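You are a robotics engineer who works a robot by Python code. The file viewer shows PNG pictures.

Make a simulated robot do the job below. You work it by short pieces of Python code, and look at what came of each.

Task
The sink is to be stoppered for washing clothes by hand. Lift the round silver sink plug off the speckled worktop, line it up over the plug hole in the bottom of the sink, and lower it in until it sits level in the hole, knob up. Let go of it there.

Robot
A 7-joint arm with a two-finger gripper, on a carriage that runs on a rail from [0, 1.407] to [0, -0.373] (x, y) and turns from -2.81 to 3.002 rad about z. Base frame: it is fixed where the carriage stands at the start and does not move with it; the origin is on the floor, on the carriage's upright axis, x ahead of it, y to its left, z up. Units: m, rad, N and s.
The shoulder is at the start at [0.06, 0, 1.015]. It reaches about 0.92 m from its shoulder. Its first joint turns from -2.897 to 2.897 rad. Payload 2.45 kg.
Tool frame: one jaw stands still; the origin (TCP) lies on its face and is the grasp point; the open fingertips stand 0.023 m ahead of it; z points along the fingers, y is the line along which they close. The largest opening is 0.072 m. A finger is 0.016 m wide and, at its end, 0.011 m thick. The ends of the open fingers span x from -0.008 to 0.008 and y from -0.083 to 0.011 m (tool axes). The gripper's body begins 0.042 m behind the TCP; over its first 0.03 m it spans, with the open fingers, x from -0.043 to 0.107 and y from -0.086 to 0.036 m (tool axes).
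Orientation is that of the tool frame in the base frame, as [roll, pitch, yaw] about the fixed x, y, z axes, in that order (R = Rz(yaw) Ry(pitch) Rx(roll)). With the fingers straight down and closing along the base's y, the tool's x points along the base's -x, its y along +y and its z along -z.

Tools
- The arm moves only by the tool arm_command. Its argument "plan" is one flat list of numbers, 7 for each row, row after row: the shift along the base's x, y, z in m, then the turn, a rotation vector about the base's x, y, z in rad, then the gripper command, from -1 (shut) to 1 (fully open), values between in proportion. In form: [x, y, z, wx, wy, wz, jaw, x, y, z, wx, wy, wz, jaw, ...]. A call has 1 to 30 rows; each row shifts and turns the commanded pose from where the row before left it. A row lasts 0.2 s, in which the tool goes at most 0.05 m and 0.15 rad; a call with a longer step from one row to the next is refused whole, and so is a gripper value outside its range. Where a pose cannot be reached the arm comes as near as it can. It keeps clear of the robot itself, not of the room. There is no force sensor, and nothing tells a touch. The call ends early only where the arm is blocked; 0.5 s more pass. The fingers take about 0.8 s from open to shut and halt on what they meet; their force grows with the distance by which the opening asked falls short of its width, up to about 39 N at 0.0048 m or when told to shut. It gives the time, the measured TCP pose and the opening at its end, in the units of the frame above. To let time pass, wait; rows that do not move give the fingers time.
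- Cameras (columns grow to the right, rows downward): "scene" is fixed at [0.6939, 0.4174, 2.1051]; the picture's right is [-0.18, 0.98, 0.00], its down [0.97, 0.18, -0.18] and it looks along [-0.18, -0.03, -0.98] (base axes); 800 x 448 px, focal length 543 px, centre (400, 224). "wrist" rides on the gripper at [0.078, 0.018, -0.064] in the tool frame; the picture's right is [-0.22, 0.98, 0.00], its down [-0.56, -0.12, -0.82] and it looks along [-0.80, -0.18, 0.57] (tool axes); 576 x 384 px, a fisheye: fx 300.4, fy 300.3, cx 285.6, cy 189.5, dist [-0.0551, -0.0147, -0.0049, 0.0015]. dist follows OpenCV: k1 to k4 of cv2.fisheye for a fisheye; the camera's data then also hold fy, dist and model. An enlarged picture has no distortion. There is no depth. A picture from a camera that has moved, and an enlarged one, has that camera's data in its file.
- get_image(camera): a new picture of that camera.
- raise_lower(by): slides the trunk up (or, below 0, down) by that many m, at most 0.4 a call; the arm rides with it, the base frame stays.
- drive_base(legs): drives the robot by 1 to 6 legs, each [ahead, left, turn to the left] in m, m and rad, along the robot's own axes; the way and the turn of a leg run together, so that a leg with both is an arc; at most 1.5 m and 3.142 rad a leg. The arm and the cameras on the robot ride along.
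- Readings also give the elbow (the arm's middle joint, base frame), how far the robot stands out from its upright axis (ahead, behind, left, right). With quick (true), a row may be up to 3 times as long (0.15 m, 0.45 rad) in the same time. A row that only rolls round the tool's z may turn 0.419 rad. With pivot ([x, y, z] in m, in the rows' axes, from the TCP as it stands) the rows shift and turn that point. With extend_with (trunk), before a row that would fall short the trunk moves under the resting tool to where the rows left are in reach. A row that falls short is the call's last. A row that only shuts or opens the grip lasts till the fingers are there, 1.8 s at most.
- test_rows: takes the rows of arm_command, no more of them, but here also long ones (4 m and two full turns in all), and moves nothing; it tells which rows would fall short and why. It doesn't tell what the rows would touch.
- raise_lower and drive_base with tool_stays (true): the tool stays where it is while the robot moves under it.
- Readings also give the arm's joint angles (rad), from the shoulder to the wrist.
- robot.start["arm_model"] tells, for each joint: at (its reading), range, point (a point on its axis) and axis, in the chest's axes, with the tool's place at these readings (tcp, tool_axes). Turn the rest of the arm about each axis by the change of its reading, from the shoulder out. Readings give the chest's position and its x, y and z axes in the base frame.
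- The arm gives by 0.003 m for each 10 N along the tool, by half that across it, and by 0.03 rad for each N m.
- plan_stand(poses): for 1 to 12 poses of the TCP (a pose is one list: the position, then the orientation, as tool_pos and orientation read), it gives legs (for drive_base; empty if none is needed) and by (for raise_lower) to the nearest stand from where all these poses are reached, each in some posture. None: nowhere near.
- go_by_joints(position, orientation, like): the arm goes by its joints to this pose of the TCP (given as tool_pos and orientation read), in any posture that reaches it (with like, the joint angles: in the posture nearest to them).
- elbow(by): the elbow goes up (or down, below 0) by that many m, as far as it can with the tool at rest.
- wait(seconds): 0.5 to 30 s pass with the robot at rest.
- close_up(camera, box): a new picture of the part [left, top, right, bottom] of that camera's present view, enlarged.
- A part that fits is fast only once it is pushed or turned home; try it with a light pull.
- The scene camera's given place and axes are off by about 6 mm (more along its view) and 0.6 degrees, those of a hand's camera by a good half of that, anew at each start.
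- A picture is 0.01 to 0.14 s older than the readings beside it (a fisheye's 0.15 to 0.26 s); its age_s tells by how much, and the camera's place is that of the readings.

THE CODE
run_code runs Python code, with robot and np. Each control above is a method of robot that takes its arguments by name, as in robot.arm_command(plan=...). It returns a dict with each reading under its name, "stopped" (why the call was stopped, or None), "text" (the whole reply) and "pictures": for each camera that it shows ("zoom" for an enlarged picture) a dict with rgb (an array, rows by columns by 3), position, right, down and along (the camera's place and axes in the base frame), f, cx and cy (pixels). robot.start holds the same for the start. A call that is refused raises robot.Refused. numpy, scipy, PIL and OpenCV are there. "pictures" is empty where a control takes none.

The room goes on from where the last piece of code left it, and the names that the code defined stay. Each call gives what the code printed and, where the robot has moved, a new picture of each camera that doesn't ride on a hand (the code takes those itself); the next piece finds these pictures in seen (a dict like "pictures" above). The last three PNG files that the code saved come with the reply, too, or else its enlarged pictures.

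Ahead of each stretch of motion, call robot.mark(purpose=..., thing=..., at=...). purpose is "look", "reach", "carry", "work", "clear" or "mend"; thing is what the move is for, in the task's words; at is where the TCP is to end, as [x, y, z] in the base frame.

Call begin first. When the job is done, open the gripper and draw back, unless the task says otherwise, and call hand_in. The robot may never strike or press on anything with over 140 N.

Request:
begin()

```text
The code runs in /workdir/runs/start0.
clock: 0.0
tool_pos: [0.4003, -0.2301, 1.1743]
orientation: [3.14, 0.0, 3.14]
width: 0.0721
joint angles: [0.421, 0.129, -0.197, 1.738, -0.417, 1.518, -1.066]
elbow: [0.139, -0.0467, 1.4123]
trunk travel left (down, up): [-0.498, 0.092]
robot x, y, heading: [-0.0018, 0.002, 0.0]
stands out: [0.463, 0.228, 1.617, 0.583]
chest position: [0.0, 0.0013, 1.0142]
chest axes: [[1.0, 0.0, 0.0], [0.0, 1.0, 0.0], [0.0, 0.0, 1.0]]
at 0 s; pictures: scene
```

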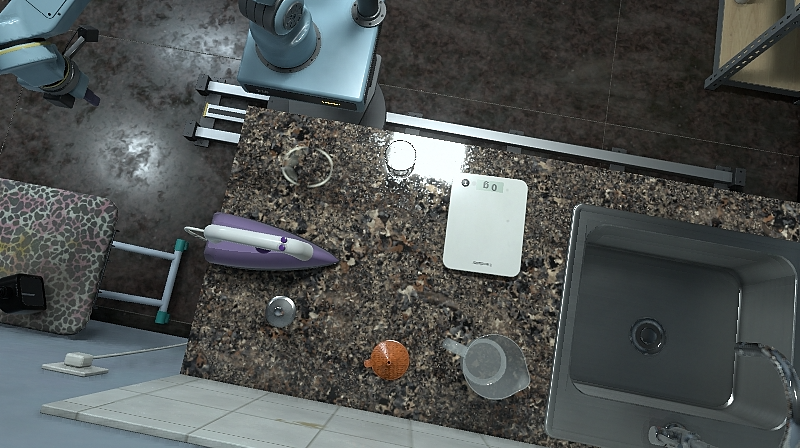

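```python
import json
from PIL import Image
s=robot.start
for k,v in s.items():
    if k!='pictures': print(k,v)
for k,v in s['pictures'].items():
    print(k,{a:b for a,b in v.items() if a!='rgb'})
z1=robot.close_up(camera='scene',box=[242,281,322,341])
z2=robot.close_up(camera='scene',box=[600,300,700,375])
z3=robot.close_up(camera='scene',box=[260,120,440,210])
print(z1['text'])
```

```text
stopped None
text clock: 0.0
tool_pos: [0.4003, -0.2301, 1.1743]
orientation: [3.14, 0.0, 3.14]
width: 0.0721
joint angles: [0.421, 0.129, -0.197, 1.738, -0.417, 1.518, -1.066]
elbow: [0.139, -0.0467, 1.4123]
trunk travel left (down, up): [-0.498, 0.092]
robot x, y, heading: [-0.0018, 0.002, 0.0]
stands out: [0.463, 0.228, 1.617, 0.583]
chest position: [0.0, 0.0013, 1.0142]
chest axes: [[1.0, 0.0, 0.0], [0.0, 1.0, 0.0], [0.0, 0.0, 1.0]]
clock 0.0
tool_pos [0.4003, -0.2301, 1.1743]
orientation [3.14, 0.0, 3.14]
width 0.0721
joint angles [0.421, 0.129, -0.197, 1.738, -0.417, 1.518, -1.066]
elbow [0.139, -0.0467, 1.4123]
trunk travel left (down, up) [-0.498, 0.092]
robot x, y, heading [-0.0018, 0.002, 0.0]
stands out [0.463, 0.228, 1.617, 0.583]
chest position [0.0, 0.0013, 1.0142]
chest axes [[1.0, 0.0, 0.0], [0.0, 1.0, 0.0], [0.0, 0.0, 1.0]]
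arm_model {'at': [0.42028, 0.12933, -0.19775, 1.73748, -0.41661, 1.51861, -1.06727], 'range': [[-2.86234, 2.86234], [-1.46608, 2.05949], [-2.56563, 2.56563], [0.03491, 2.56563], [-2.86234, 2.86234], [-2.86234, 2.86234], [-3.00197, 3.00197]], 'point': [[0.06, 0.0, -0.1684], [0.06, 0.0, 0.0], [0.0743, -0.0064, 0.1207], [0.1387, -0.0434, 0.3976], [0.2288, -0.1071, 0.4043], [0.4, -0.2304, 0.3405], [0.4, -0.2304, 0.2705]], 'axis': [[0.0, 0.0, -1.0], [0.4081, 0.9129, 0.0], [0.1178, -0.0526, 0.9916], [0.578, 0.8156, -0.0254], [0.7767, -0.5595, -0.2893], [0.7586, 0.4177, -0.5], [0.0001, 0.0001, -1.0]], 'slides': [False, False, False, False, False, False, False], 'tcp': [0.4001, -0.2304, 0.1589], 'tool_axes': [[-1.0, 0.0002, -0.0001], [0.0002, 1.0, 0.0001], [0.0001, 0.0001, -1.0]]}
scene {'position': array([0.6939, 0.4174, 2.1051]), 'right': array([-0.1807,  0.9835,  0.    ]), 'down': array([ 0.9666,  0.1776, -0.1845]), 'along': array([-0.1815, -0.0333, -0.9828]), 'f': 542.6, 'cx': 400.0, 'cy': 224.0, 'age_s': 0.035}
wrist {'position': array([ 0.322 , -0.2129,  1.2382]), 'right': array([2.186e-01, 9.758e-01, 2.000e-04]), 'down': array([ 0.5603, -0.1257,  0.8187]), 'along': array([ 0.7989, -0.1789, -0.5743]), 'f': 300.4, 'cx': 285.6, 'cy': 189.5, 'fy': 300.3, 'dist': array([-0.0551, -0.0147, -0.0049,  0.0015]), 'model': 'fisheye', 'age_s': 0.18}
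7.47 times; it has an f, cx and cy of its own
at 0 s; pictures: 002_zoom.png, 003_zoom.png, 004_zoom.png
```

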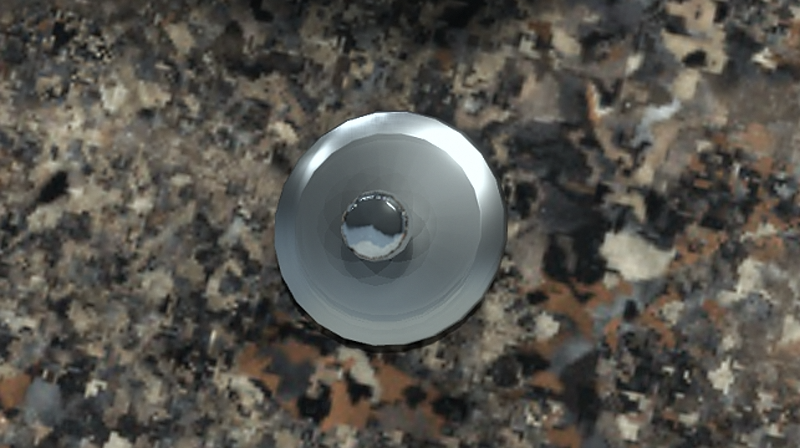

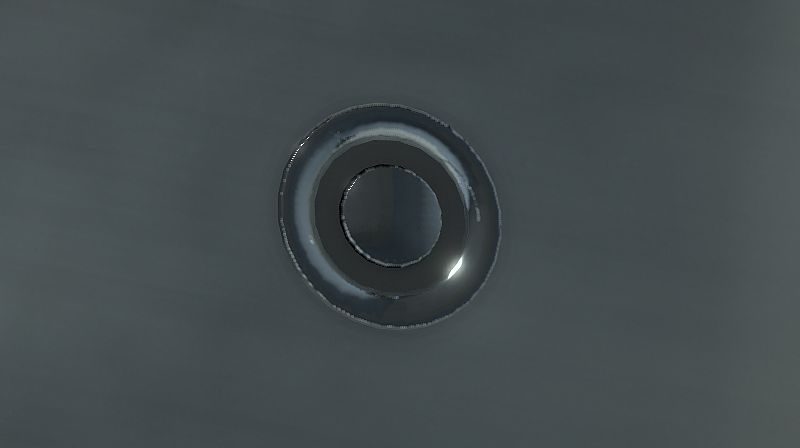

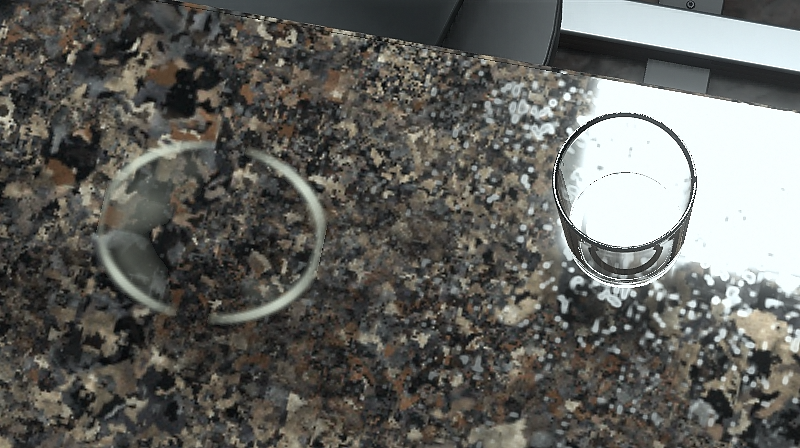

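```python
w=robot.get_image(camera='wrist')
print(w['text'])
Image.fromarray(w['pictures']['wrist']['rgb']).resize((1152,768),Image.LANCZOS).save('w0.png')
Image.fromarray(s['pictures']['scene']['rgb']).resize((1600,896),Image.LANCZOS).save('s0.png')
import cv2
def ray(p,u,v):
    if p.get('model')=='fisheye':
        K=np.array([[p['f'],0,p['cx']],[0,p['fy'],p['cy']],[0,0,1]])
        xy=cv2.fisheye.undistortPoints(np.array([[[u,v]]],float),K,np.array(p['dist']))[0,0]
    else: xy=[(u-p['cx'])/p['f'],(v-p['cy'])/p['f']]
    d=np.array(p['along'])+xy[0]*np.array(p['right'])+xy[1]*np.array(p['down'])
    return np.array(p['position']),d/np.linalg.norm(d)
def atz(p,u,v,z):
    o,d=ray(p,u,v); return o+d*(z-o[2])/d[2]
def proj(p,X):
    X=np.atleast_2d(X)-p['position']
    c=np.stack([X@p['right'],X@p['down'],X@p['along']],1)
    if p.get('model')=='fisheye':
        r=np.hypot(c[:,0],c[:,1]); th=np.arctan2(r,c[:,2]); k=p['dist']
        td=th*(1+k[0]*th**2+k[1]*th**4+k[2]*th**6+k[3]*th**8)
        return np.stack([p['f']*td*c[:,0]/r+p['cx'],p['fy']*td*c[:,1]/r+p['cy']],1)
    return np.stack([p['f']*c[:,0]/c[:,2]+p['cx'],p['f']*c[:,1]/c[:,2]+p['cy']],1)
def tri(rays):
    A=np.zeros((3,3));b=np.zeros(3)
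    for o,d in rays:
        M=np.eye(3)-np.outer(d,d);A+=M;b+=M@o
    X=np.linalg.solve(A,b)
    return X,[np.linalg.norm(np.cross(X-o,d)) for o,d in rays]
S=s['pictures']['scene']
for z in (0.7,0.8,0.9): print(z,atz(S,281,312,z),atz(S,647,335,z))
```

```text
taken
0.7 [0.71456648 0.11189478 0.7       ] [0.60300327 1.03798082 0.7       ]
0.8 [0.71309566 0.13363738 0.8       ] [0.60947232 0.99381451 0.8       ]
0.9 [0.71162484 0.15537997 0.9       ] [0.61594138 0.9496482  0.9       ]
at 0 s; pictures: w0.png, s0.png
```

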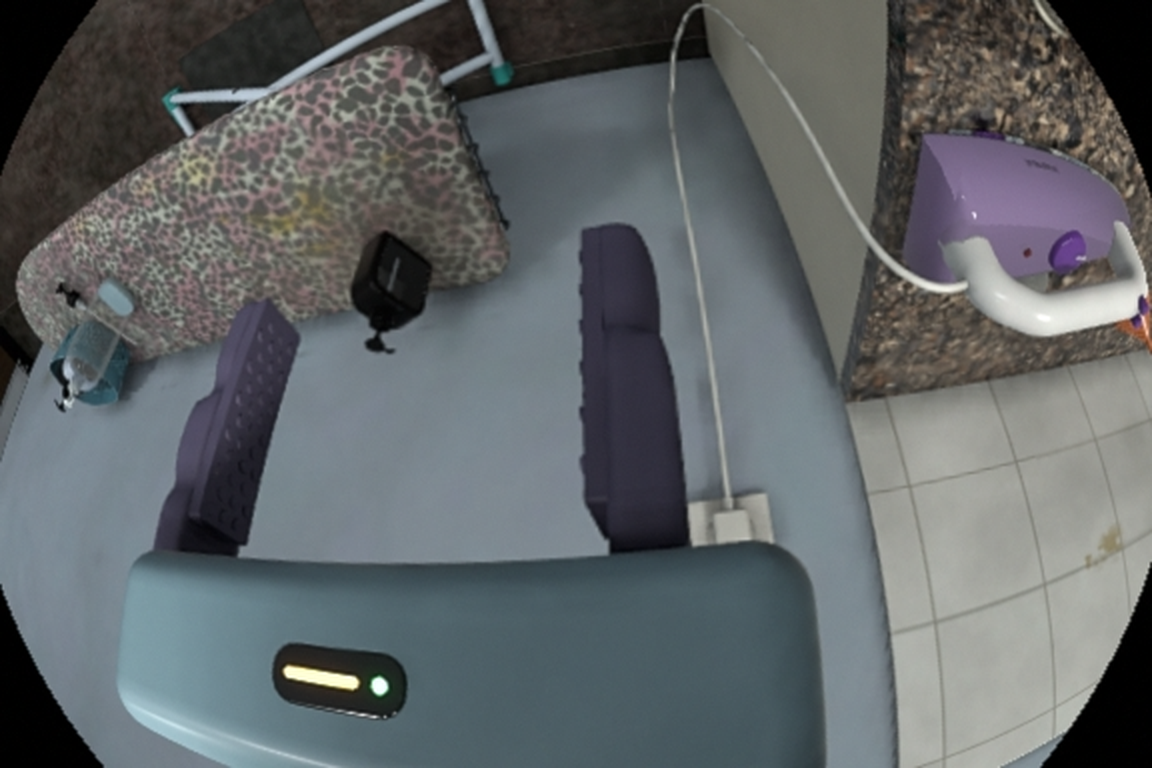

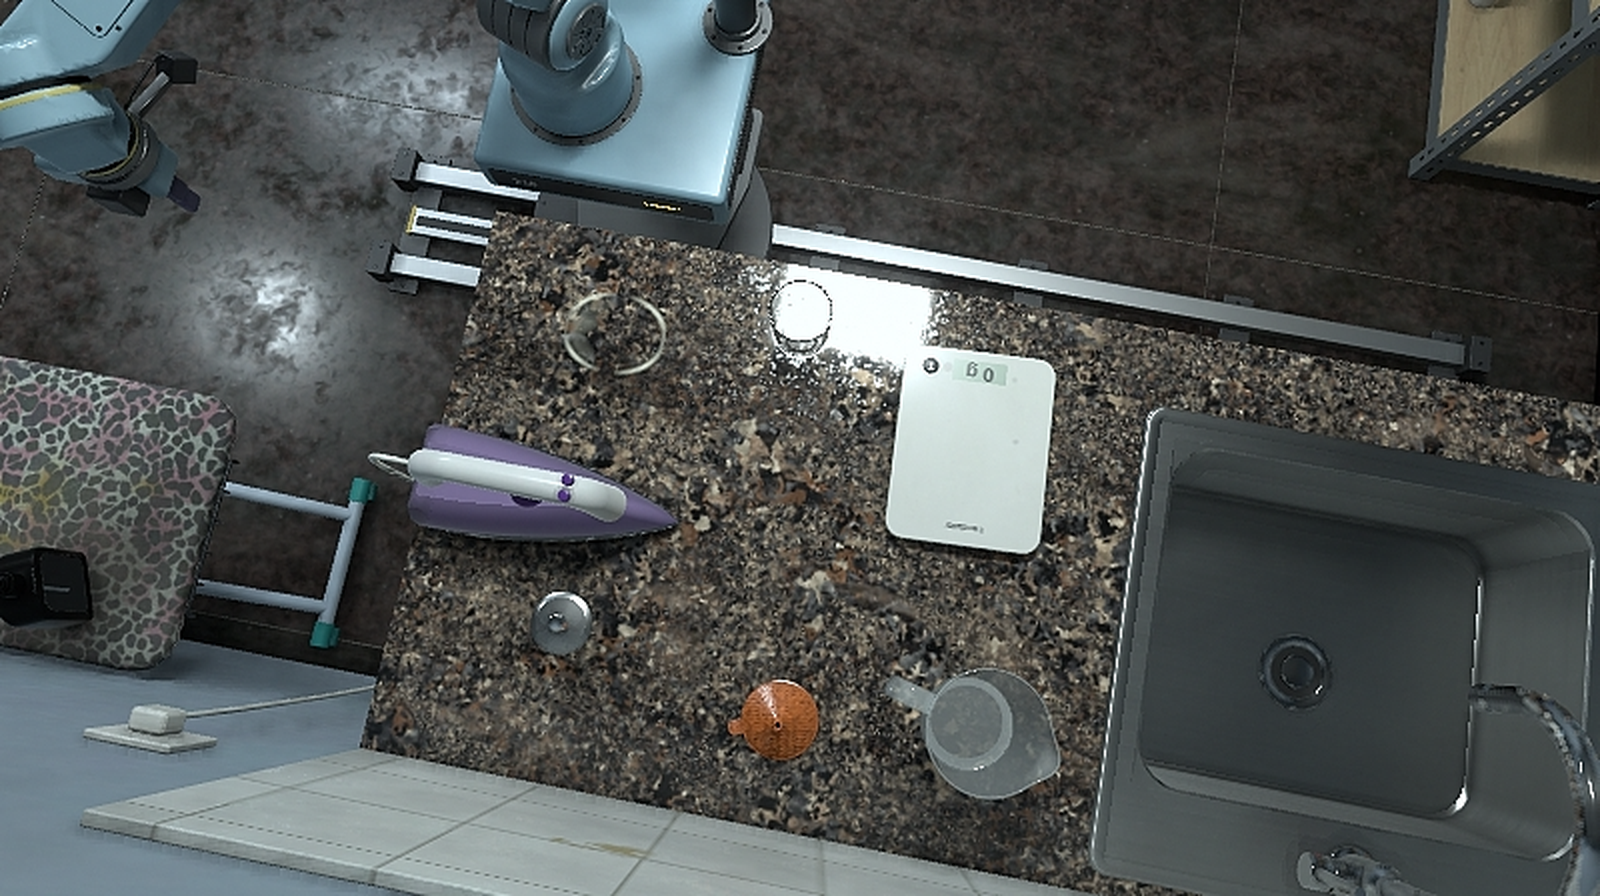

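```python
W0=w['pictures']['wrist']
print('corner',tri([ray(S,362/2,748/2),ray(W0,848/2,402/2)]))
print('iron button',tri([ray(S,565/2,496/2),ray(W0,1138/2,316/2)]))
print('iron rear handle',tri([ray(S,412/2,464/2),ray(W0,968/2,285/2)]))
print('iron heel near',tri([ray(S,428/2,430/2),ray(W0,923/2,135/2)]))
print('wall plug',tri([ray(S,155/2,716/2),ray(W0,732/2,525/2)]))
z1=robot.close_up(camera='scene',box=[530,180,800,448])
z2=robot.close_up(camera='scene',box=[160,190,400,400])
z3=robot.close_up(camera='wrist',box=[400,0,576,220])
```

```text
corner (array([ 0.87880155, -0.02552069,  0.91340652]), [np.float64(0.0038025786902900808), np.float64(0.0038025786902900318)])
iron button (array([0.59034595, 0.16259032, 1.05265459]), [np.float64(0.002747315363042375), np.float64(0.002747315363042238)])
iron rear handle (array([ 0.58404138, -0.01100865,  1.01256232]), [np.float64(0.005894143289360268), np.float64(0.005894143289360359)])
iron heel near (array([ 0.52939034, -0.02683657,  0.93377356]), [np.float64(0.003201813286695372), np.float64(0.0032018132866953658)])
wall plug (array([ 0.86449693, -0.17747302,  1.04092005]), [np.float64(0.0007985432734584142), np.float64(0.0007985432734585468)])
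at 0 s; pictures: 006_zoom.png, 007_zoom.png, 008_zoom.png
```

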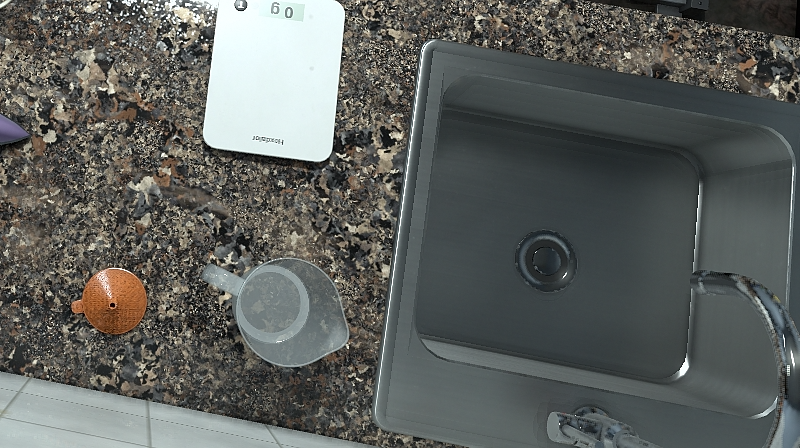

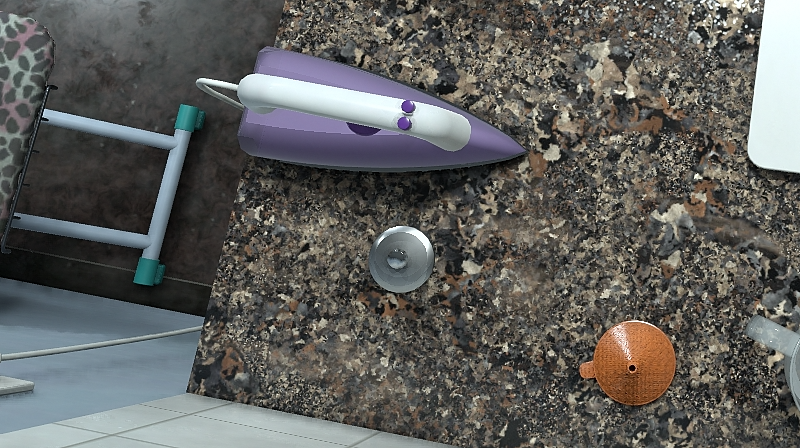

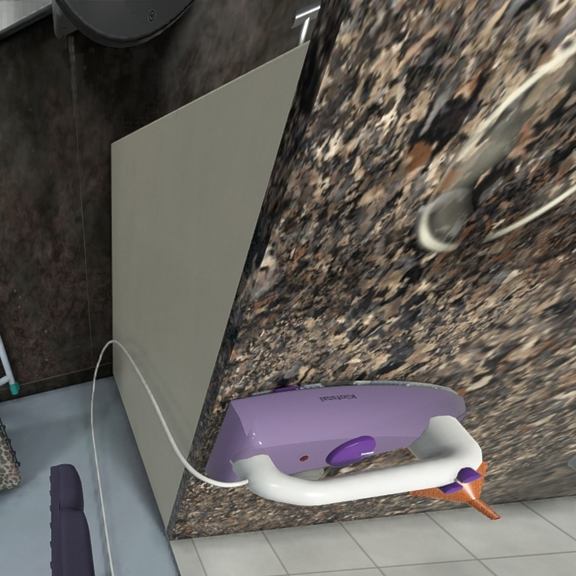

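```python
from scipy.spatial.transform import Rotation as Rot
def Rof(o): return Rot.from_euler('xyz',o)
def Rdown(yaw): return Rot.from_euler('xyz',[np.pi,0,yaw])
cmd={'p':np.array(s['tool_pos']),'R':Rof(s['orientation'])}
def jaw(wd): return float(np.clip(wd/0.072*2-1,-1,1))
def ease(t): return 0.5-0.5*np.cos(np.pi*t)
def bez(P,t):
    P=[np.array(p,float) for p in P]
    while len(P)>1: P=[(1-t)*a+t*b for a,b in zip(P[:-1],P[1:])]
    return P[0]
def path(ctrl,R1,n,j0,j1=None,p0=None,R0=None,prof=None):
    p0=cmd['p'] if p0 is None else p0; R0=cmd['R'] if R0 is None else R0
    j1=j0 if j1 is None else j1
    P=[p0]+list(ctrl); ts=np.linspace(0,1,400); C=np.array([bez(P,t) for t in ts])
    L=np.r_[0,np.cumsum(np.linalg.norm(np.diff(C,axis=0),axis=1))]
    v=np.minimum(1,np.minimum(np.arange(1,n+1)/3,np.arange(n,0,-1)/3)) if prof is None else np.array(prof,float)
    u=np.r_[0,np.cumsum(v)]/v.sum()
    pts=np.stack([np.interp(u*L[-1],L,C[:,k]) for k in range(3)],1)
    rv=(R1*R0.inv()).as_rotvec()
    rows=[list(pts[i+1]-pts[i])+list(rv*(u[i+1]-u[i]))+[j0+(j1-j0)*u[i+1]] for i in range(n)]
    return np.array(rows)
def go(rows,**kw):
    r=robot.arm_command(plan=[float(x) for x in np.ravel(rows)],**kw)
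    for row in rows:
        cmd['p']=cmd['p']+row[:3]; cmd['R']=Rot.from_rotvec(row[3:6])*cmd['R']
    print(r['text']); print('stopped',r['stopped'],'cmd',cmd['p'].round(4))
    return r
def test(rows):
    print('max step',np.linalg.norm(rows[:,:3],axis=1).max(),np.linalg.norm(rows[:,3:6],axis=1).max())
    r=robot.test_rows(plan=[float(x) for x in np.ravel(rows)]); print(r['text']); return r
Rg=Rdown(-np.pi/2)
print(Rg.as_matrix().round(2))
rows1=path([[0.62,-0.02,1.18],[0.70,0.11,1.18],[0.70,0.135,1.075]],Rg,15,1.0,jaw(0.045))
print((cmd['p']+np.cumsum(rows1[:,:3],0)).round(3))
test(np.vstack([rows1,[[0,0.02,-0.12,0,0,0,0]]]))
for z in (0.70,0.75):
    print(robot.plan_stand(poses=[[0.595,1.03,z+0.05,np.pi,0,-np.pi/2],[0.52,0.92,1.0,np.pi,0,-np.pi/2]])['text'])
```

```text
[[ 0. -1. -0.]
 [-1. -0. -0.]
 [ 0.  0. -1.]]
[[ 4.100e-01 -2.210e-01  1.175e+00]
 [ 4.290e-01 -2.030e-01  1.175e+00]
 [ 4.570e-01 -1.750e-01  1.176e+00]
 [ 4.850e-01 -1.460e-01  1.176e+00]
 [ 5.120e-01 -1.180e-01  1.176e+00]
 [ 5.390e-01 -8.900e-02  1.176e+00]
 [ 5.660e-01 -5.900e-02  1.175e+00]
 [ 5.920e-01 -2.900e-02  1.173e+00]
 [ 6.170e-01  1.000e-03  1.170e+00]
 [ 6.410e-01  3.300e-02  1.164e+00]
 [ 6.630e-01  6.400e-02  1.154e+00]
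 [ 6.820e-01  9.400e-02  1.138e+00]
 [ 6.960e-01  1.200e-01  1.111e+00]
 [ 7.000e-01  1.310e-01  1.088e+00]
 [ 7.000e-01  1.350e-01  1.075e+00]]
max step 0.1216552506059644 0.12095304719321279
every row is in reach
legs: [[-0.0001, 0.8251, 0.0]]
by: 0.0
legs: [[-0.0001, 0.8251, 0.0]]
by: 0.0
at 0 s; pictures: scene
```

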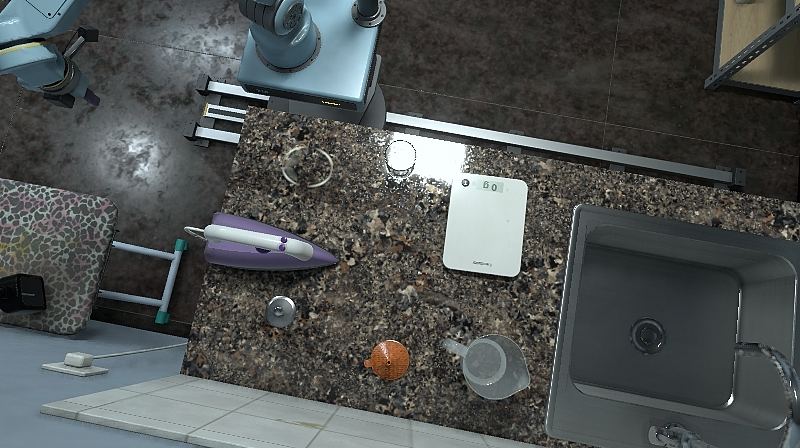

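```python
rows1=path([[0.62,-0.02,1.19],[0.70,0.09,1.19],[0.702,0.125,1.06]],Rg,15,1.0,jaw(0.045))
robot.mark(purpose='reach',thing='sink plug',at=[0.702,0.158,0.955])
r=go(rows1)
def wrist(name):
    p=robot.get_image(camera='wrist')['pictures']['wrist']
    Image.fromarray(p['rgb']).resize((1152,768),Image.LANCZOS).save(name); return p
W1=wrist('w1.png')
uv=proj(W1,[0.711,0.158,0.925])[0];print(uv)
def zoom(cam,u,v,hw,hh,name):
    p=robot.close_up(camera=cam,box=[int(u-hw),int(v-hh),int(u+hw),int(v+hh)])['pictures']['zoom']
    Image.fromarray(p['rgb']).save(name); return p
Z1=zoom('wrist',*uv,65,65,'z1.png')
print({k:v for k,v in Z1.items() if k!='rgb'},Z1['rgb'].shape)
```

```text
clock: 3.9
tool_pos: [0.7011, 0.1248, 1.0591]
orientation: [-3.138, -0.003, -1.572]
width: 0.0443
joint angles: [-0.094, 0.845, 0.241, 0.908, -0.695, 1.684, -1.794]
elbow: [0.3842, 0.0401, 1.2572]
joints allow a turn about the tool's z of: [6.109, -1.222]
trunk travel left (down, up): [-0.498, 0.092]
robot x, y, heading: [-0.0018, 0.002, 0.0]
stands out: [0.779, 0.228, 1.617, 0.583]
chest position: [0.0, 0.0013, 1.0142]
chest axes: [[1.0, 0.0, 0.0], [0.0, 1.0, 0.0], [0.0, 0.0, 1.0]]
stopped None cmd [0.702 0.125 1.06 ]
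[283.54795837  59.5764106 ]
Traceback (most recent call last):
  File "code5", line 12, in <module>
    Z1=zoom('wrist',*uv,65,65,'z1.png')
  File "code5", line 10, in zoom
    p=robot.close_up(camera=cam,box=[int(u-hw),int(v-hh),int(u+hw),int(v+hh)])['pictures']['zoom']
      ~~~~~~~~~~~~~~^^^^^^^^^^^^^^^^^^^^^^^^^^^^^^^^^^^^^^^^^^^^^^^^^^^^^^^^^^
Refused: -5 is not a number from 0 to 384
at 4 s; pictures: scene, w1.png
```

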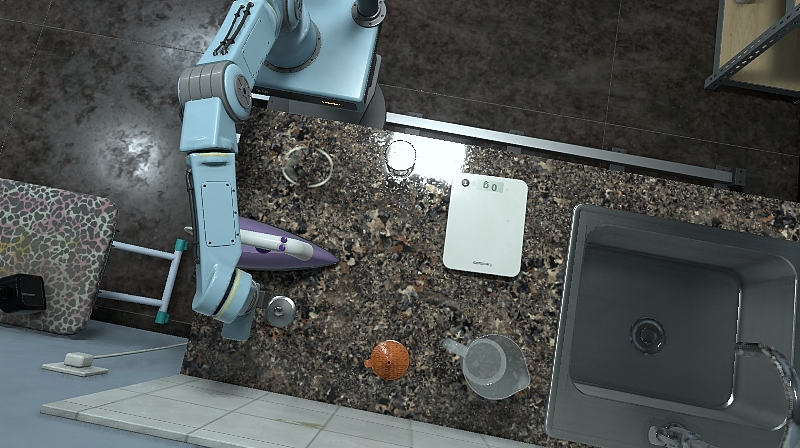

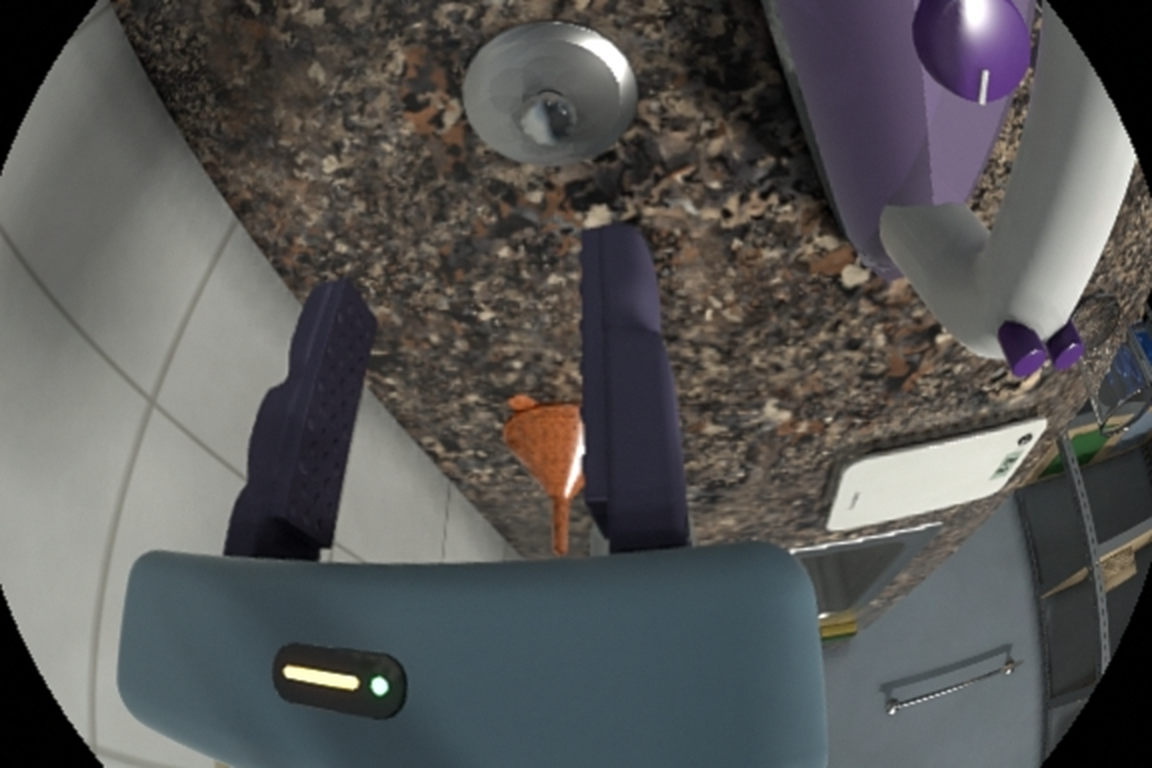

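```python
Z1=zoom('wrist',275,52,52,52,'z1.png')
print({k:v for k,v in Z1.items() if k!='rgb'},Z1['rgb'].shape)
ZS=zoom('scene',281,312,36,20,'zs.png')
print({k:v for k,v in ZS.items() if k!='rgb'},ZS['rgb'].shape)
```

```text
{'position': array([0.6834, 0.0466, 1.1247]), 'right': array([-0.9763,  0.2164, -0.0065]), 'down': array([0.1191, 0.5619, 0.8186]), 'along': array([ 0.1808,  0.7984, -0.5744]), 'f': 1198.4, 'cx': 341.1, 'cy': 928.6, 'age_s': 0.197} (576, 576, 3)
{'position': array([0.6939, 0.4174, 2.1051]), 'right': array([-0.1807,  0.9835,  0.    ]), 'down': array([ 0.9666,  0.1776, -0.1845]), 'along': array([-0.1815, -0.0333, -0.9828]), 'f': 6028.4, 'cx': 1722.2, 'cy': -753.8, 'age_s': 0.018} (448, 800, 3)
at 4 s; pictures: z1.png, zs.png
```

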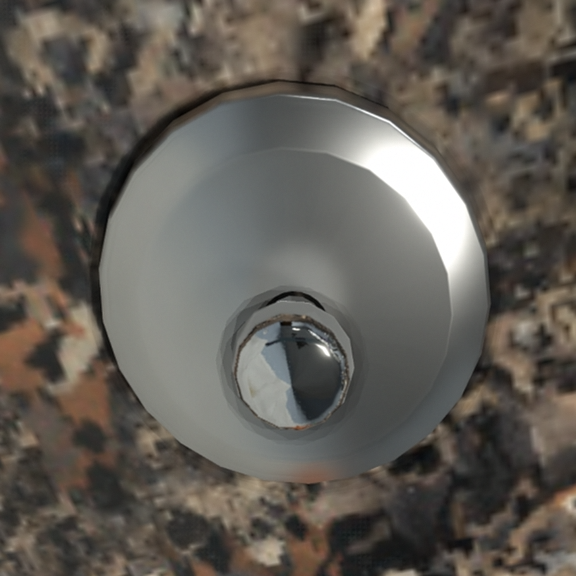

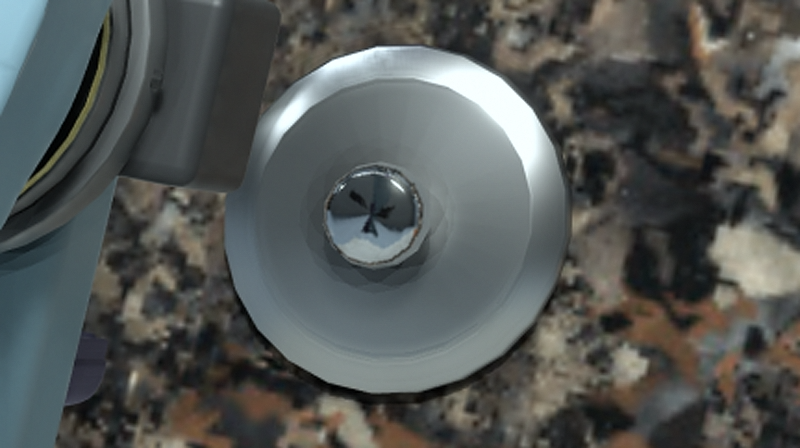

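```python
from scipy.optimize import least_squares
def circ(p,pts,z):
    Q=np.array([atz(p,u,v,z)[:2] for u,v in pts])
    f=lambda a:np.linalg.norm(Q-a[:2],axis=1)-a[2]
    o=least_squares(f,[*Q.mean(0),0.02]); return o.x.round(4),round(float(np.abs(o.fun).max()),5)
dW=[(100,280),(104,330),(131,396),(180,448),(245,477),(310,483),(378,467),(435,428),(475,373),(490,305),(484,255),(290,96),(340,101),(108,235),(140,165),(220,106)]
dS=[(225,215),(231,262),(258,322),(308,370),(375,393),(440,389),(505,357),(550,300),(569,235),(562,165),(528,103),(475,62),(405,46),(340,54),(282,88)]
kW=[(236,372),(352,372),(294,315),(294,430),(252,331),(335,331),(335,414),(254,414)]
kS=[(324,215),(423,215),(373,165),(373,266),(338,180),(408,180),(408,251),(338,251)]
for z in (0.905,0.91,0.915,0.92,0.925,0.93): print(z,'disc',circ(Z1,dW,z),circ(ZS,dS,z))
for z in (0.93,0.935,0.94,0.945,0.95,0.955): print(z,'knob',circ(Z1,kW,z),circ(ZS,kS,z))
```

```text
0.905 disc (array([0.7184, 0.1578, 0.0357]), 0.00065) (array([0.7106, 0.1558, 0.0339]), 0.00098)
0.91 disc (array([0.7176, 0.1553, 0.0349]), 0.00063) (array([0.7105, 0.1569, 0.0338]), 0.00097)
0.915 disc (array([0.7168, 0.1528, 0.0341]), 0.00062) (array([0.7105, 0.158 , 0.0337]), 0.00097)
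0.92 disc (array([0.716 , 0.1502, 0.0332]), 0.00061) (array([0.7104, 0.1591, 0.0335]), 0.00096)
0.925 disc (array([0.7152, 0.1477, 0.0324]), 0.00059) (array([0.7103, 0.1602, 0.0334]), 0.00096)
0.93 disc (array([0.7144, 0.1452, 0.0316]), 0.00058) (array([0.7103, 0.1613, 0.0332]), 0.00095)
0.93 knob (array([0.7169, 0.155 , 0.0101]), 0.00026) (array([0.7105, 0.1565, 0.0096]), 0.00024)
0.935 knob (array([0.7161, 0.1522, 0.0099]), 0.00025) (array([0.7105, 0.1576, 0.0095]), 0.00024)
0.94 knob (array([0.7152, 0.1494, 0.0096]), 0.00025) (array([0.7104, 0.1587, 0.0095]), 0.00024)
0.945 knob (array([0.7144, 0.1466, 0.0094]), 0.00024) (array([0.7103, 0.1598, 0.0094]), 0.00024)
0.95 knob (array([0.7135, 0.1438, 0.0091]), 0.00023) (array([0.7103, 0.1609, 0.0094]), 0.00024)
0.955 knob (array([0.7126, 0.1411, 0.0088]), 0.00023) (array([0.7102, 0.162 , 0.0094]), 0.00024)
at 4 s; pictures: none, as the robot has not moved
```

```python
def tool(r): return np.array(r['tool_pos']),Rof(r['orientation'])
def draw(p,sets,name,sc=1):
    im=np.ascontiguousarray(cv2.resize(p['rgb'],None,fx=sc,fy=sc,interpolation=cv2.INTER_CUBIC))
    for X,c in sets:
        for u,v in proj(p,X): cv2.circle(im,(int(round(u*sc)),int(round(v*sc))),2,c,-1)
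    Image.fromarray(im).save(name)
r1=r
tp,tR=tool(r1)
F=zoom('wrist',250,160,100,100,'f.png')
fp=np.array([[x,y,z] for x in(-.008,.008) for y in(0,.011) for z in(0.023,0.0,-0.02)])
mp=np.array([[x,y,z] for x in(-.008,.008) for y in(-.0443,-.0553) for z in(0.023,0.0,-0.02)])
F['rgb']=np.clip(F['rgb'].astype(float)*1.8,0,255).astype(np.uint8)
draw(F,[(tp+tR.apply(fp),(0,255,0)),(tp+tR.apply(mp),(255,0,0))],'f.png',2)
print(np.c_[fp,proj(F,tp+tR.apply(fp))*2].round(3))
```

```text
[[-8.00000e-03  0.00000e+00  2.30000e-02  8.22041e+02  4.97109e+02]
 [-8.00000e-03  0.00000e+00  0.00000e+00  8.23982e+02  7.19917e+02]
 [-8.00000e-03  0.00000e+00 -2.00000e-02  8.26093e+02  9.62212e+02]
 [-8.00000e-03  1.10000e-02  2.30000e-02  9.54044e+02  4.76452e+02]
 [-8.00000e-03  1.10000e-02  0.00000e+00  9.72154e+02  7.00778e+02]
 [-8.00000e-03  1.10000e-02 -2.00000e-02  9.91928e+02  9.45717e+02]
 [ 8.00000e-03  0.00000e+00  2.30000e-02  7.78265e+02  3.45668e+02]
 [ 8.00000e-03  0.00000e+00  0.00000e+00  7.74513e+02  5.77335e+02]
 [ 8.00000e-03  0.00000e+00 -2.00000e-02  7.70311e+02  8.36828e+02]
 [ 8.00000e-03  1.10000e-02  2.30000e-02  9.25109e+02  3.19826e+02]
 [ 8.00000e-03  1.10000e-02  0.00000e+00  9.41648e+02  5.52679e+02]
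 [ 8.00000e-03  1.10000e-02 -2.00000e-02  9.60270e+02  8.14867e+02]]
at 4 s; pictures: f.png
```

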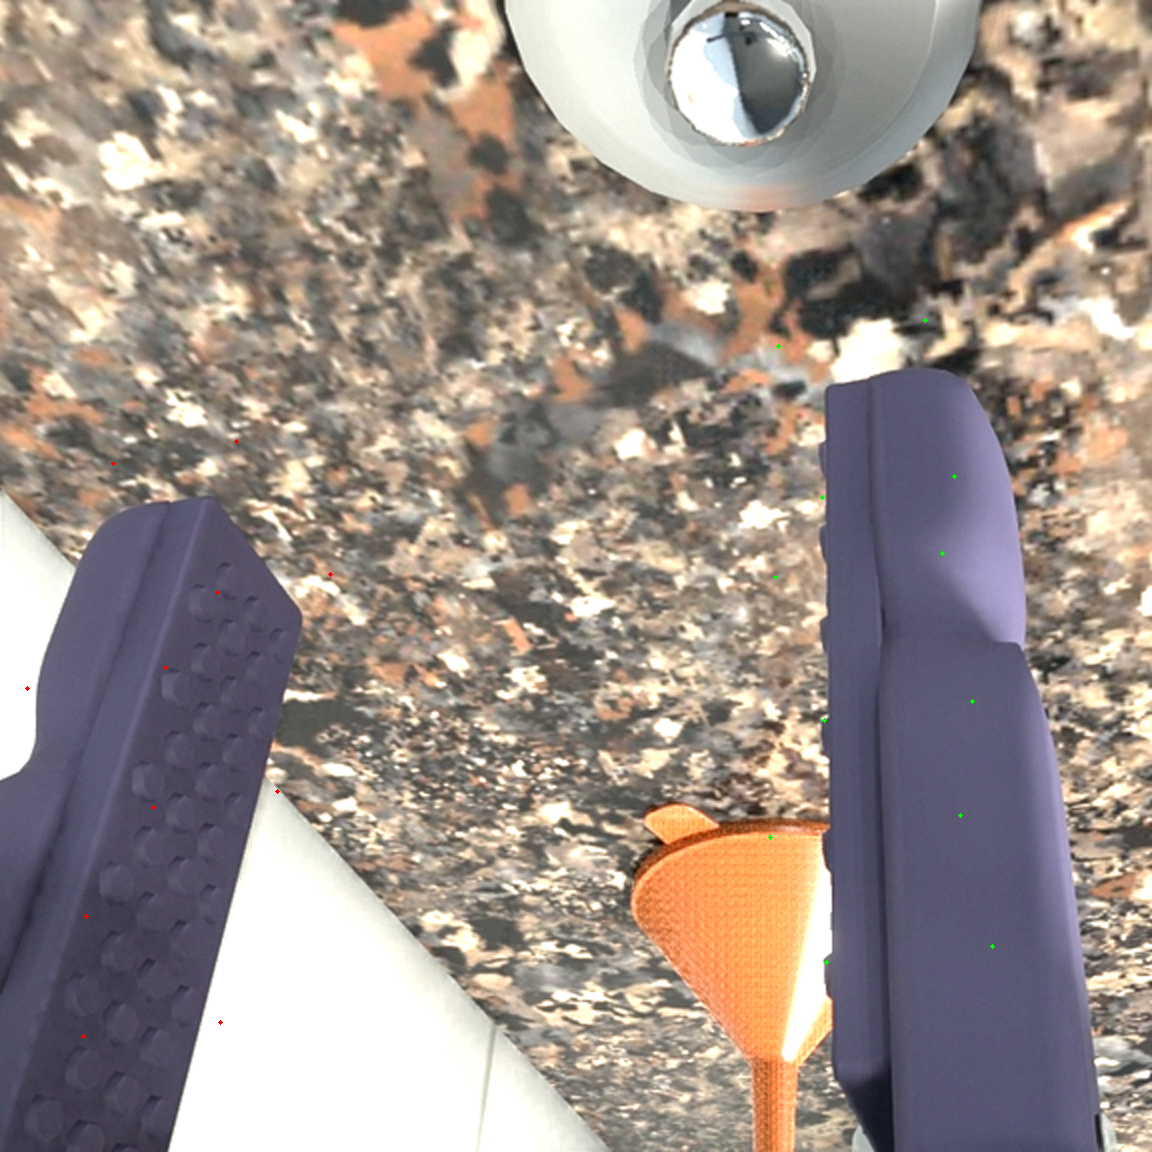

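```python
def trays(p,r,u,v):
    tp,tR=tool(r); o,d=ray(p,u,v); return tR.inv().apply(o-tp),tR.inv().apply(d)
for nm,p,rr,u,v in [('W0 mov near',W0,s,268/2,299/2),('W0 mov far',W0,s,299/2,336/2),('W1 mov near',W1,r1,347/2,279/2),('W1 mov far',W1,r1,376/2,318/2),('W1 fix',W1,r1,582/2,231/2),('F mov near',F,r1,212/2,497/2),('F mov far',F,r1,302/2,615/2),('F fix',F,r1,826/2,385/2),('F fix low',F,r1,833/2,1070/2)]:
    o,d=trays(p,rr,u,v); rho=np.hypot(d[0],d[2])
    print(nm,o.round(4),'y/rho',round(d[1]/rho,4),'ang',round(np.degrees(np.arctan2(d[2],-d[0])),2),'at z=.023',(o+d*(0.023-o[2])/d[2]).round(4),'at x=.008',(o+d*(0.008-o[0])/d[0]).round(4))
Image.fromarray(np.clip(cv2.resize(W0['rgb'][130:200,100:170],None,fx=10,fy=10,interpolation=cv2.INTER_CUBIC)*1.8,0,255).astype(np.uint8)).save('a.png')
Image.fromarray(np.clip(cv2.resize(W1['rgb'][120:190,140:210],None,fx=10,fy=10,interpolation=cv2.INTER_CUBIC)*1.8,0,255).astype(np.uint8)).save('b.png')
```

```text
W0 mov near [ 0.0783  0.0172 -0.0639] y/rho -0.7816 ang 49.61 at z=.023 [ 0.0044 -0.072   0.023 ] at x=.008 [ 0.008  -0.0677  0.0188]
W0 mov far [ 0.0783  0.0172 -0.0639] y/rho -0.7174 ang 44.53 at z=.023 [-0.01   -0.0717  0.023 ] at x=.008 [ 0.008  -0.0536  0.0053]
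W1 mov near [ 0.0784  0.0174 -0.0654] y/rho -0.5784 ang 49.44 at z=.023 [ 0.0027 -0.05    0.023 ] at x=.008 [ 0.008  -0.0453  0.0169]
W1 mov far [ 0.0784  0.0174 -0.0654] y/rho -0.5303 ang 44.64 at z=.023 [-0.0111 -0.0494  0.023 ] at x=.008 [ 0.008  -0.0351  0.0041]
W1 fix [ 0.0784  0.0174 -0.0654] y/rho -0.1262 ang 49.62 at z=.023 [0.0032 0.0027 0.023 ] at x=.008 [0.008  0.0037 0.0174]
F mov near [ 0.0784  0.0174 -0.0654] y/rho -0.5745 ang 49.47 at z=.023 [ 0.0028 -0.0495  0.023 ] at x=.008 [ 0.008  -0.0449  0.0169]
F mov far [ 0.0784  0.0174 -0.0654] y/rho -0.5266 ang 44.2 at z=.023 [-0.0125 -0.0494  0.023 ] at x=.008 [ 0.008  -0.0343  0.003 ]
F fix [ 0.0784  0.0174 -0.0654] y/rho -0.1265 ang 49.76 at z=.023 [0.0036 0.0027 0.023 ] at x=.008 [0.008  0.0036 0.0178]
F fix low [ 0.0784  0.0174 -0.0654] y/rho -0.1801 ang 23.62 at z=.023 [-0.1238 -0.0224  0.023 ] at x=.008 [ 0.008   0.0035 -0.0346]
at 4 s; pictures: a.png, b.png
```

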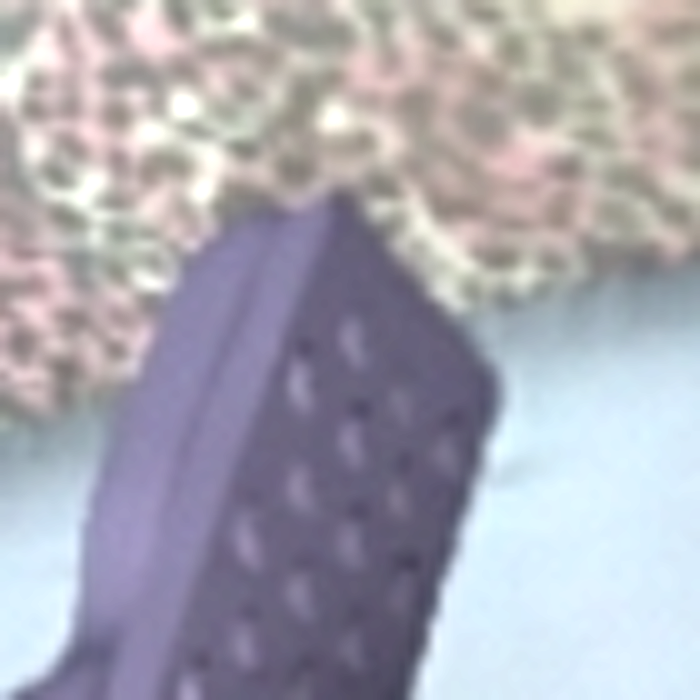

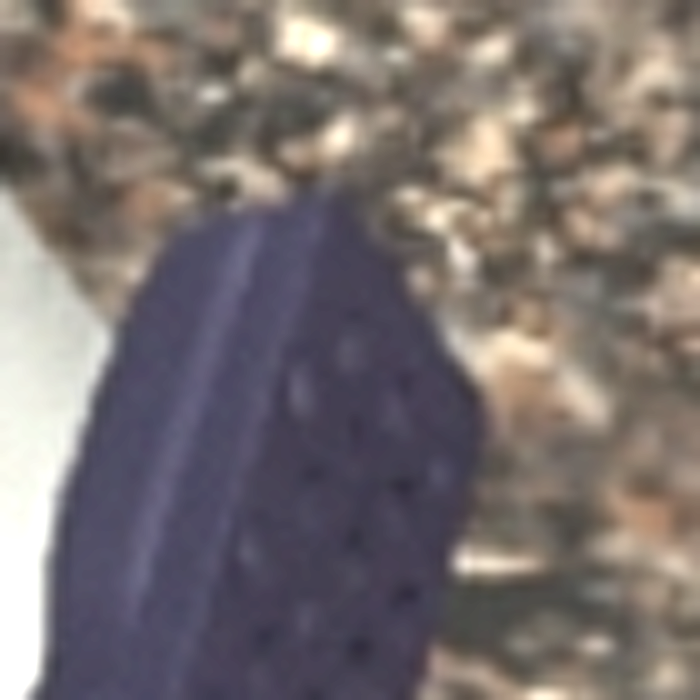

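```python
rows=path([[0.706,0.146,1.03],[0.706,0.148,0.988]],Rg,5,jaw(0.045),jaw(0.036))
robot.mark(purpose='reach',thing='sink plug',at=[0.707,0.148,0.948])
r2=go(rows)
W2=wrist('w2.png')
uv=proj(W2,[0.716,0.151,0.925])[0];print(uv)
Z2=zoom('wrist',uv[0],uv[1]+10,75,75,'z2.png')
```

```text
clock: 5.3
tool_pos: [0.7081, 0.147, 0.9881]
orientation: [-3.138, -0.003, -1.572]
width: 0.0367
joint angles: [-0.117, 0.918, 0.251, 0.983, -0.648, 1.497, -1.667]
elbow: [0.4013, 0.0502, 1.23]
joints allow a turn about the tool's z of: [6.109, -1.396]
trunk travel left (down, up): [-0.498, 0.092]
robot x, y, heading: [-0.0018, 0.002, 0.0]
stands out: [0.785, 0.228, 1.617, 0.583]
chest position: [0.0, 0.0013, 1.0142]
chest axes: [[1.0, 0.0, 0.0], [0.0, 1.0, 0.0], [0.0, 0.0, 1.0]]
stopped None cmd [0.706 0.148 0.988]
[268.64038706  79.88267697]
at 5 s; pictures: scene, w2.png, z2.png
```

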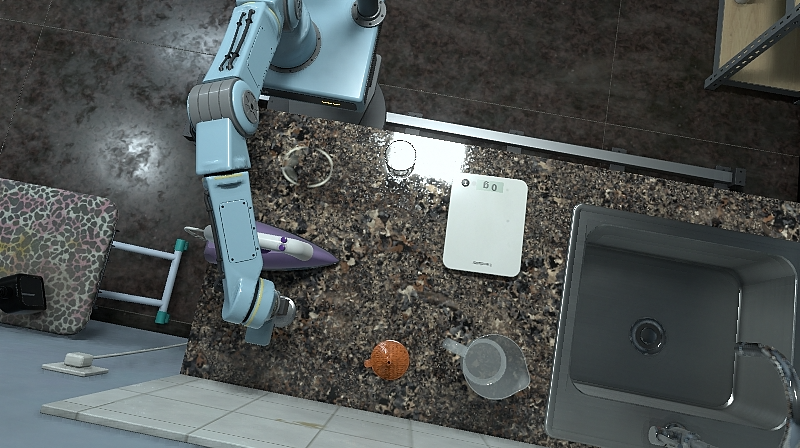

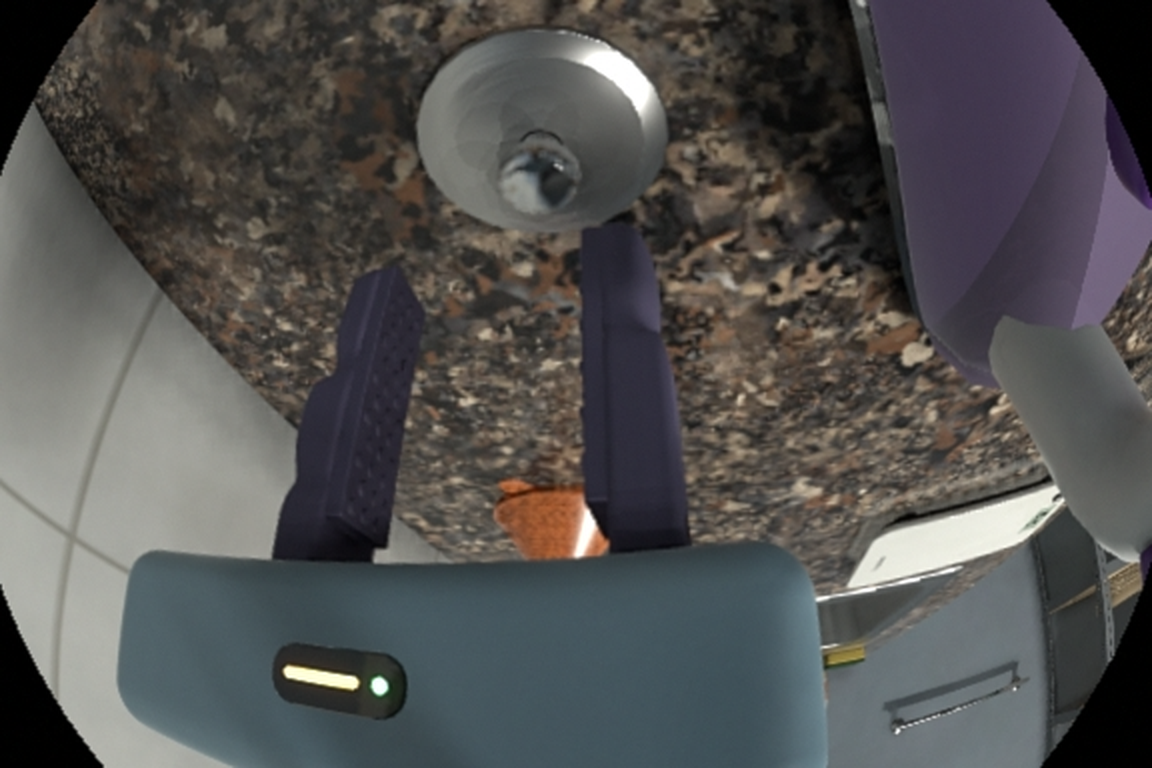

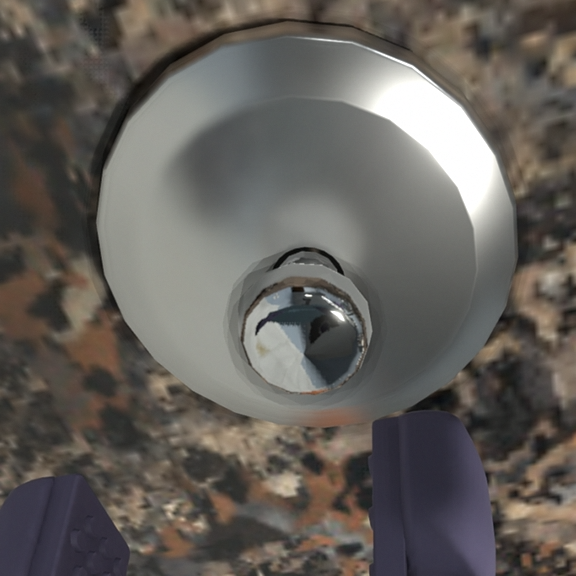

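```python
dW2=[(97,225),(102,165),(125,120),(170,72),(228,44),(290,36),(353,43),(515,250),(503,312),(465,365),(400,412),(335,427),(268,420),(197,393),(143,348),(109,290)]
kW2=[(242,338),(367,340),(304,285),(304,395),(260,300),(348,300),(350,378),(262,378)]
for z in (0.91,0.915,0.92,0.925): print(z,'disc',circ(Z1,dW,z),circ(Z2,dW2,z),circ(ZS,dS,z))
for z in (0.93,0.935,0.94,0.945): print(z,'knob',circ(Z1,kW,z),circ(Z2,kW2,z))
for z in (0.92,0.925,0.93,0.935): print(z,'stem foot',circ(Z2,[(273,268),(285,254),(307,247),(330,254),(344,272)],z),'skirt',circ(Z2,[(240,315),(255,282),(280,268),(305,264),(335,270),(360,290),(371,325)],z))
# worktop height from texture
def tex_h(pa,pb,c,half,zs,res=0.0006):
    out=[]
    g=np.arange(-half,half,res); gx,gy=np.meshgrid(g+c[0],g+c[1])
    for z in zs:
        X=np.c_[gx.ravel(),gy.ravel(),np.full(gx.size,z)]
        ims=[]
        for p in (pa,pb):
            uv=proj(p,X).astype(np.float32)
            ims.append(cv2.remap(cv2.cvtColor(p['rgb'],cv2.COLOR_RGB2GRAY).astype(np.float32),uv[:,0].reshape(gx.shape),uv[:,1].reshape(gx.shape),cv2.INTER_LINEAR))
        m=12
        R=cv2.matchTemplate(ims[0],ims[1][m:-m,m:-m],cv2.TM_CCOEFF_NORMED); k=np.unravel_index(R.argmax(),R.shape)
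        out.append((z,round(float(R.max()),3),round((k[1]-m)*res,4),round((k[0]-m)*res,4)))
    return out
for o in tex_h(W1,W2,[0.785,0.17],0.028,[0.895,0.90,0.905,0.91,0.915,0.92]): print(o)
for nm,p,rr,u,v in [('mov near',Z2,r2,83,475),('fix',Z2,r2,373,422)]:
    o,d=trays(p,rr,u,v); print(nm,o.round(4),(o+d*(0.023-o[2])/d[2]).round(4))
```

```text
0.91 disc (array([0.7176, 0.1553, 0.0349]), 0.00063) (array([0.7166, 0.1545, 0.0348]), 0.00053) (array([0.7105, 0.1569, 0.0338]), 0.00097)
0.915 disc (array([0.7168, 0.1528, 0.0341]), 0.00062) (array([0.7156, 0.1515, 0.0336]), 0.00051) (array([0.7105, 0.158 , 0.0337]), 0.00097)
0.92 disc (array([0.716 , 0.1502, 0.0332]), 0.00061) (array([0.7146, 0.1485, 0.0324]), 0.00049) (array([0.7104, 0.1591, 0.0335]), 0.00096)
0.925 disc (array([0.7152, 0.1477, 0.0324]), 0.00059) (array([0.7136, 0.1456, 0.0311]), 0.00048) (array([0.7103, 0.1602, 0.0334]), 0.00096)
0.93 knob (array([0.7169, 0.155 , 0.0101]), 0.00026) (array([0.7165, 0.1549, 0.0099]), 0.00027)
0.935 knob (array([0.7161, 0.1522, 0.0099]), 0.00025) (array([0.7154, 0.1515, 0.0095]), 0.00026)
0.94 knob (array([0.7152, 0.1494, 0.0096]), 0.00025) (array([0.7142, 0.148 , 0.0091]), 0.00024)
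0.945 knob (array([0.7144, 0.1466, 0.0094]), 0.00024) (array([0.7131, 0.1445, 0.0087]), 0.00023)
0.92 stem foot (array([0.7152, 0.1512, 0.006 ]), 5e-05) skirt (array([0.7176, 0.1585, 0.0109]), 0.00013)
0.925 stem foot (array([0.7142, 0.1481, 0.0057]), 5e-05) skirt (array([0.7165, 0.1551, 0.0105]), 0.00013)
0.93 stem foot (array([0.7132, 0.145 , 0.0055]), 5e-05) skirt (array([0.7154, 0.1518, 0.0101]), 0.00012)
0.935 stem foot (array([0.7122, 0.1419, 0.0053]), 4e-05) skirt (array([0.7143, 0.1484, 0.0096]), 0.00012)
(0.895, 0.862, np.float64(-0.0006), np.float64(-0.0006))
(0.9, 0.863, np.float64(0.0), np.float64(0.0))
(0.905, 0.818, np.float64(0.0012), np.float64(0.0006))
(0.91, 0.744, np.float64(0.0018), np.float64(0.0012))
(0.915, 0.687, np.float64(0.003), np.float64(0.0018))
(0.92, 0.639, np.float64(0.0042), np.float64(0.003))
mov near [ 0.0772  0.019  -0.0637] [ 0.0034 -0.0336  0.023 ]
fix [ 0.0772  0.019  -0.0637] [0.0037 0.0048 0.023 ]
at 5 s; pictures: none, as the robot has not moved
```

```python
rows=path([[0.7057,0.150,0.9455]],Rg,4,jaw(0.036),prof=[1,1.6,1.3,0.6])
rows=np.vstack([rows,[[0,0,0,0,0,0,jaw(0.036)]],[[0,0,0,0,0,0,-1]]])
robot.mark(purpose='reach',thing='sink plug',at=[0.7057,0.150,0.9455])
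r3=go(rows)
W3=wrist('w3.png')
Z3=zoom('wrist',265,115,95,95,'z3.png')
```

```text
clock: 7.0
tool_pos: [0.707, 0.1477, 0.9457]
orientation: [-3.138, -0.003, -1.572]
width: 0.0186
joint angles: [-0.112, 0.955, 0.257, 1.042, -0.621, 1.381, -1.607]
elbow: [0.4085, 0.0484, 1.2164]
joints allow a turn about the tool's z of: [6.109, -1.571]
trunk travel left (down, up): [-0.498, 0.092]
robot x, y, heading: [-0.0018, 0.002, 0.0]
stands out: [0.785, 0.228, 1.617, 0.583]
chest position: [0.0, 0.0013, 1.0142]
chest axes: [[1.0, 0.0, 0.0], [0.0, 1.0, 0.0], [0.0, 0.0, 1.0]]
stopped None cmd [0.7057 0.15   0.9455]
at 7 s; pictures: scene, w3.png, z3.png
```

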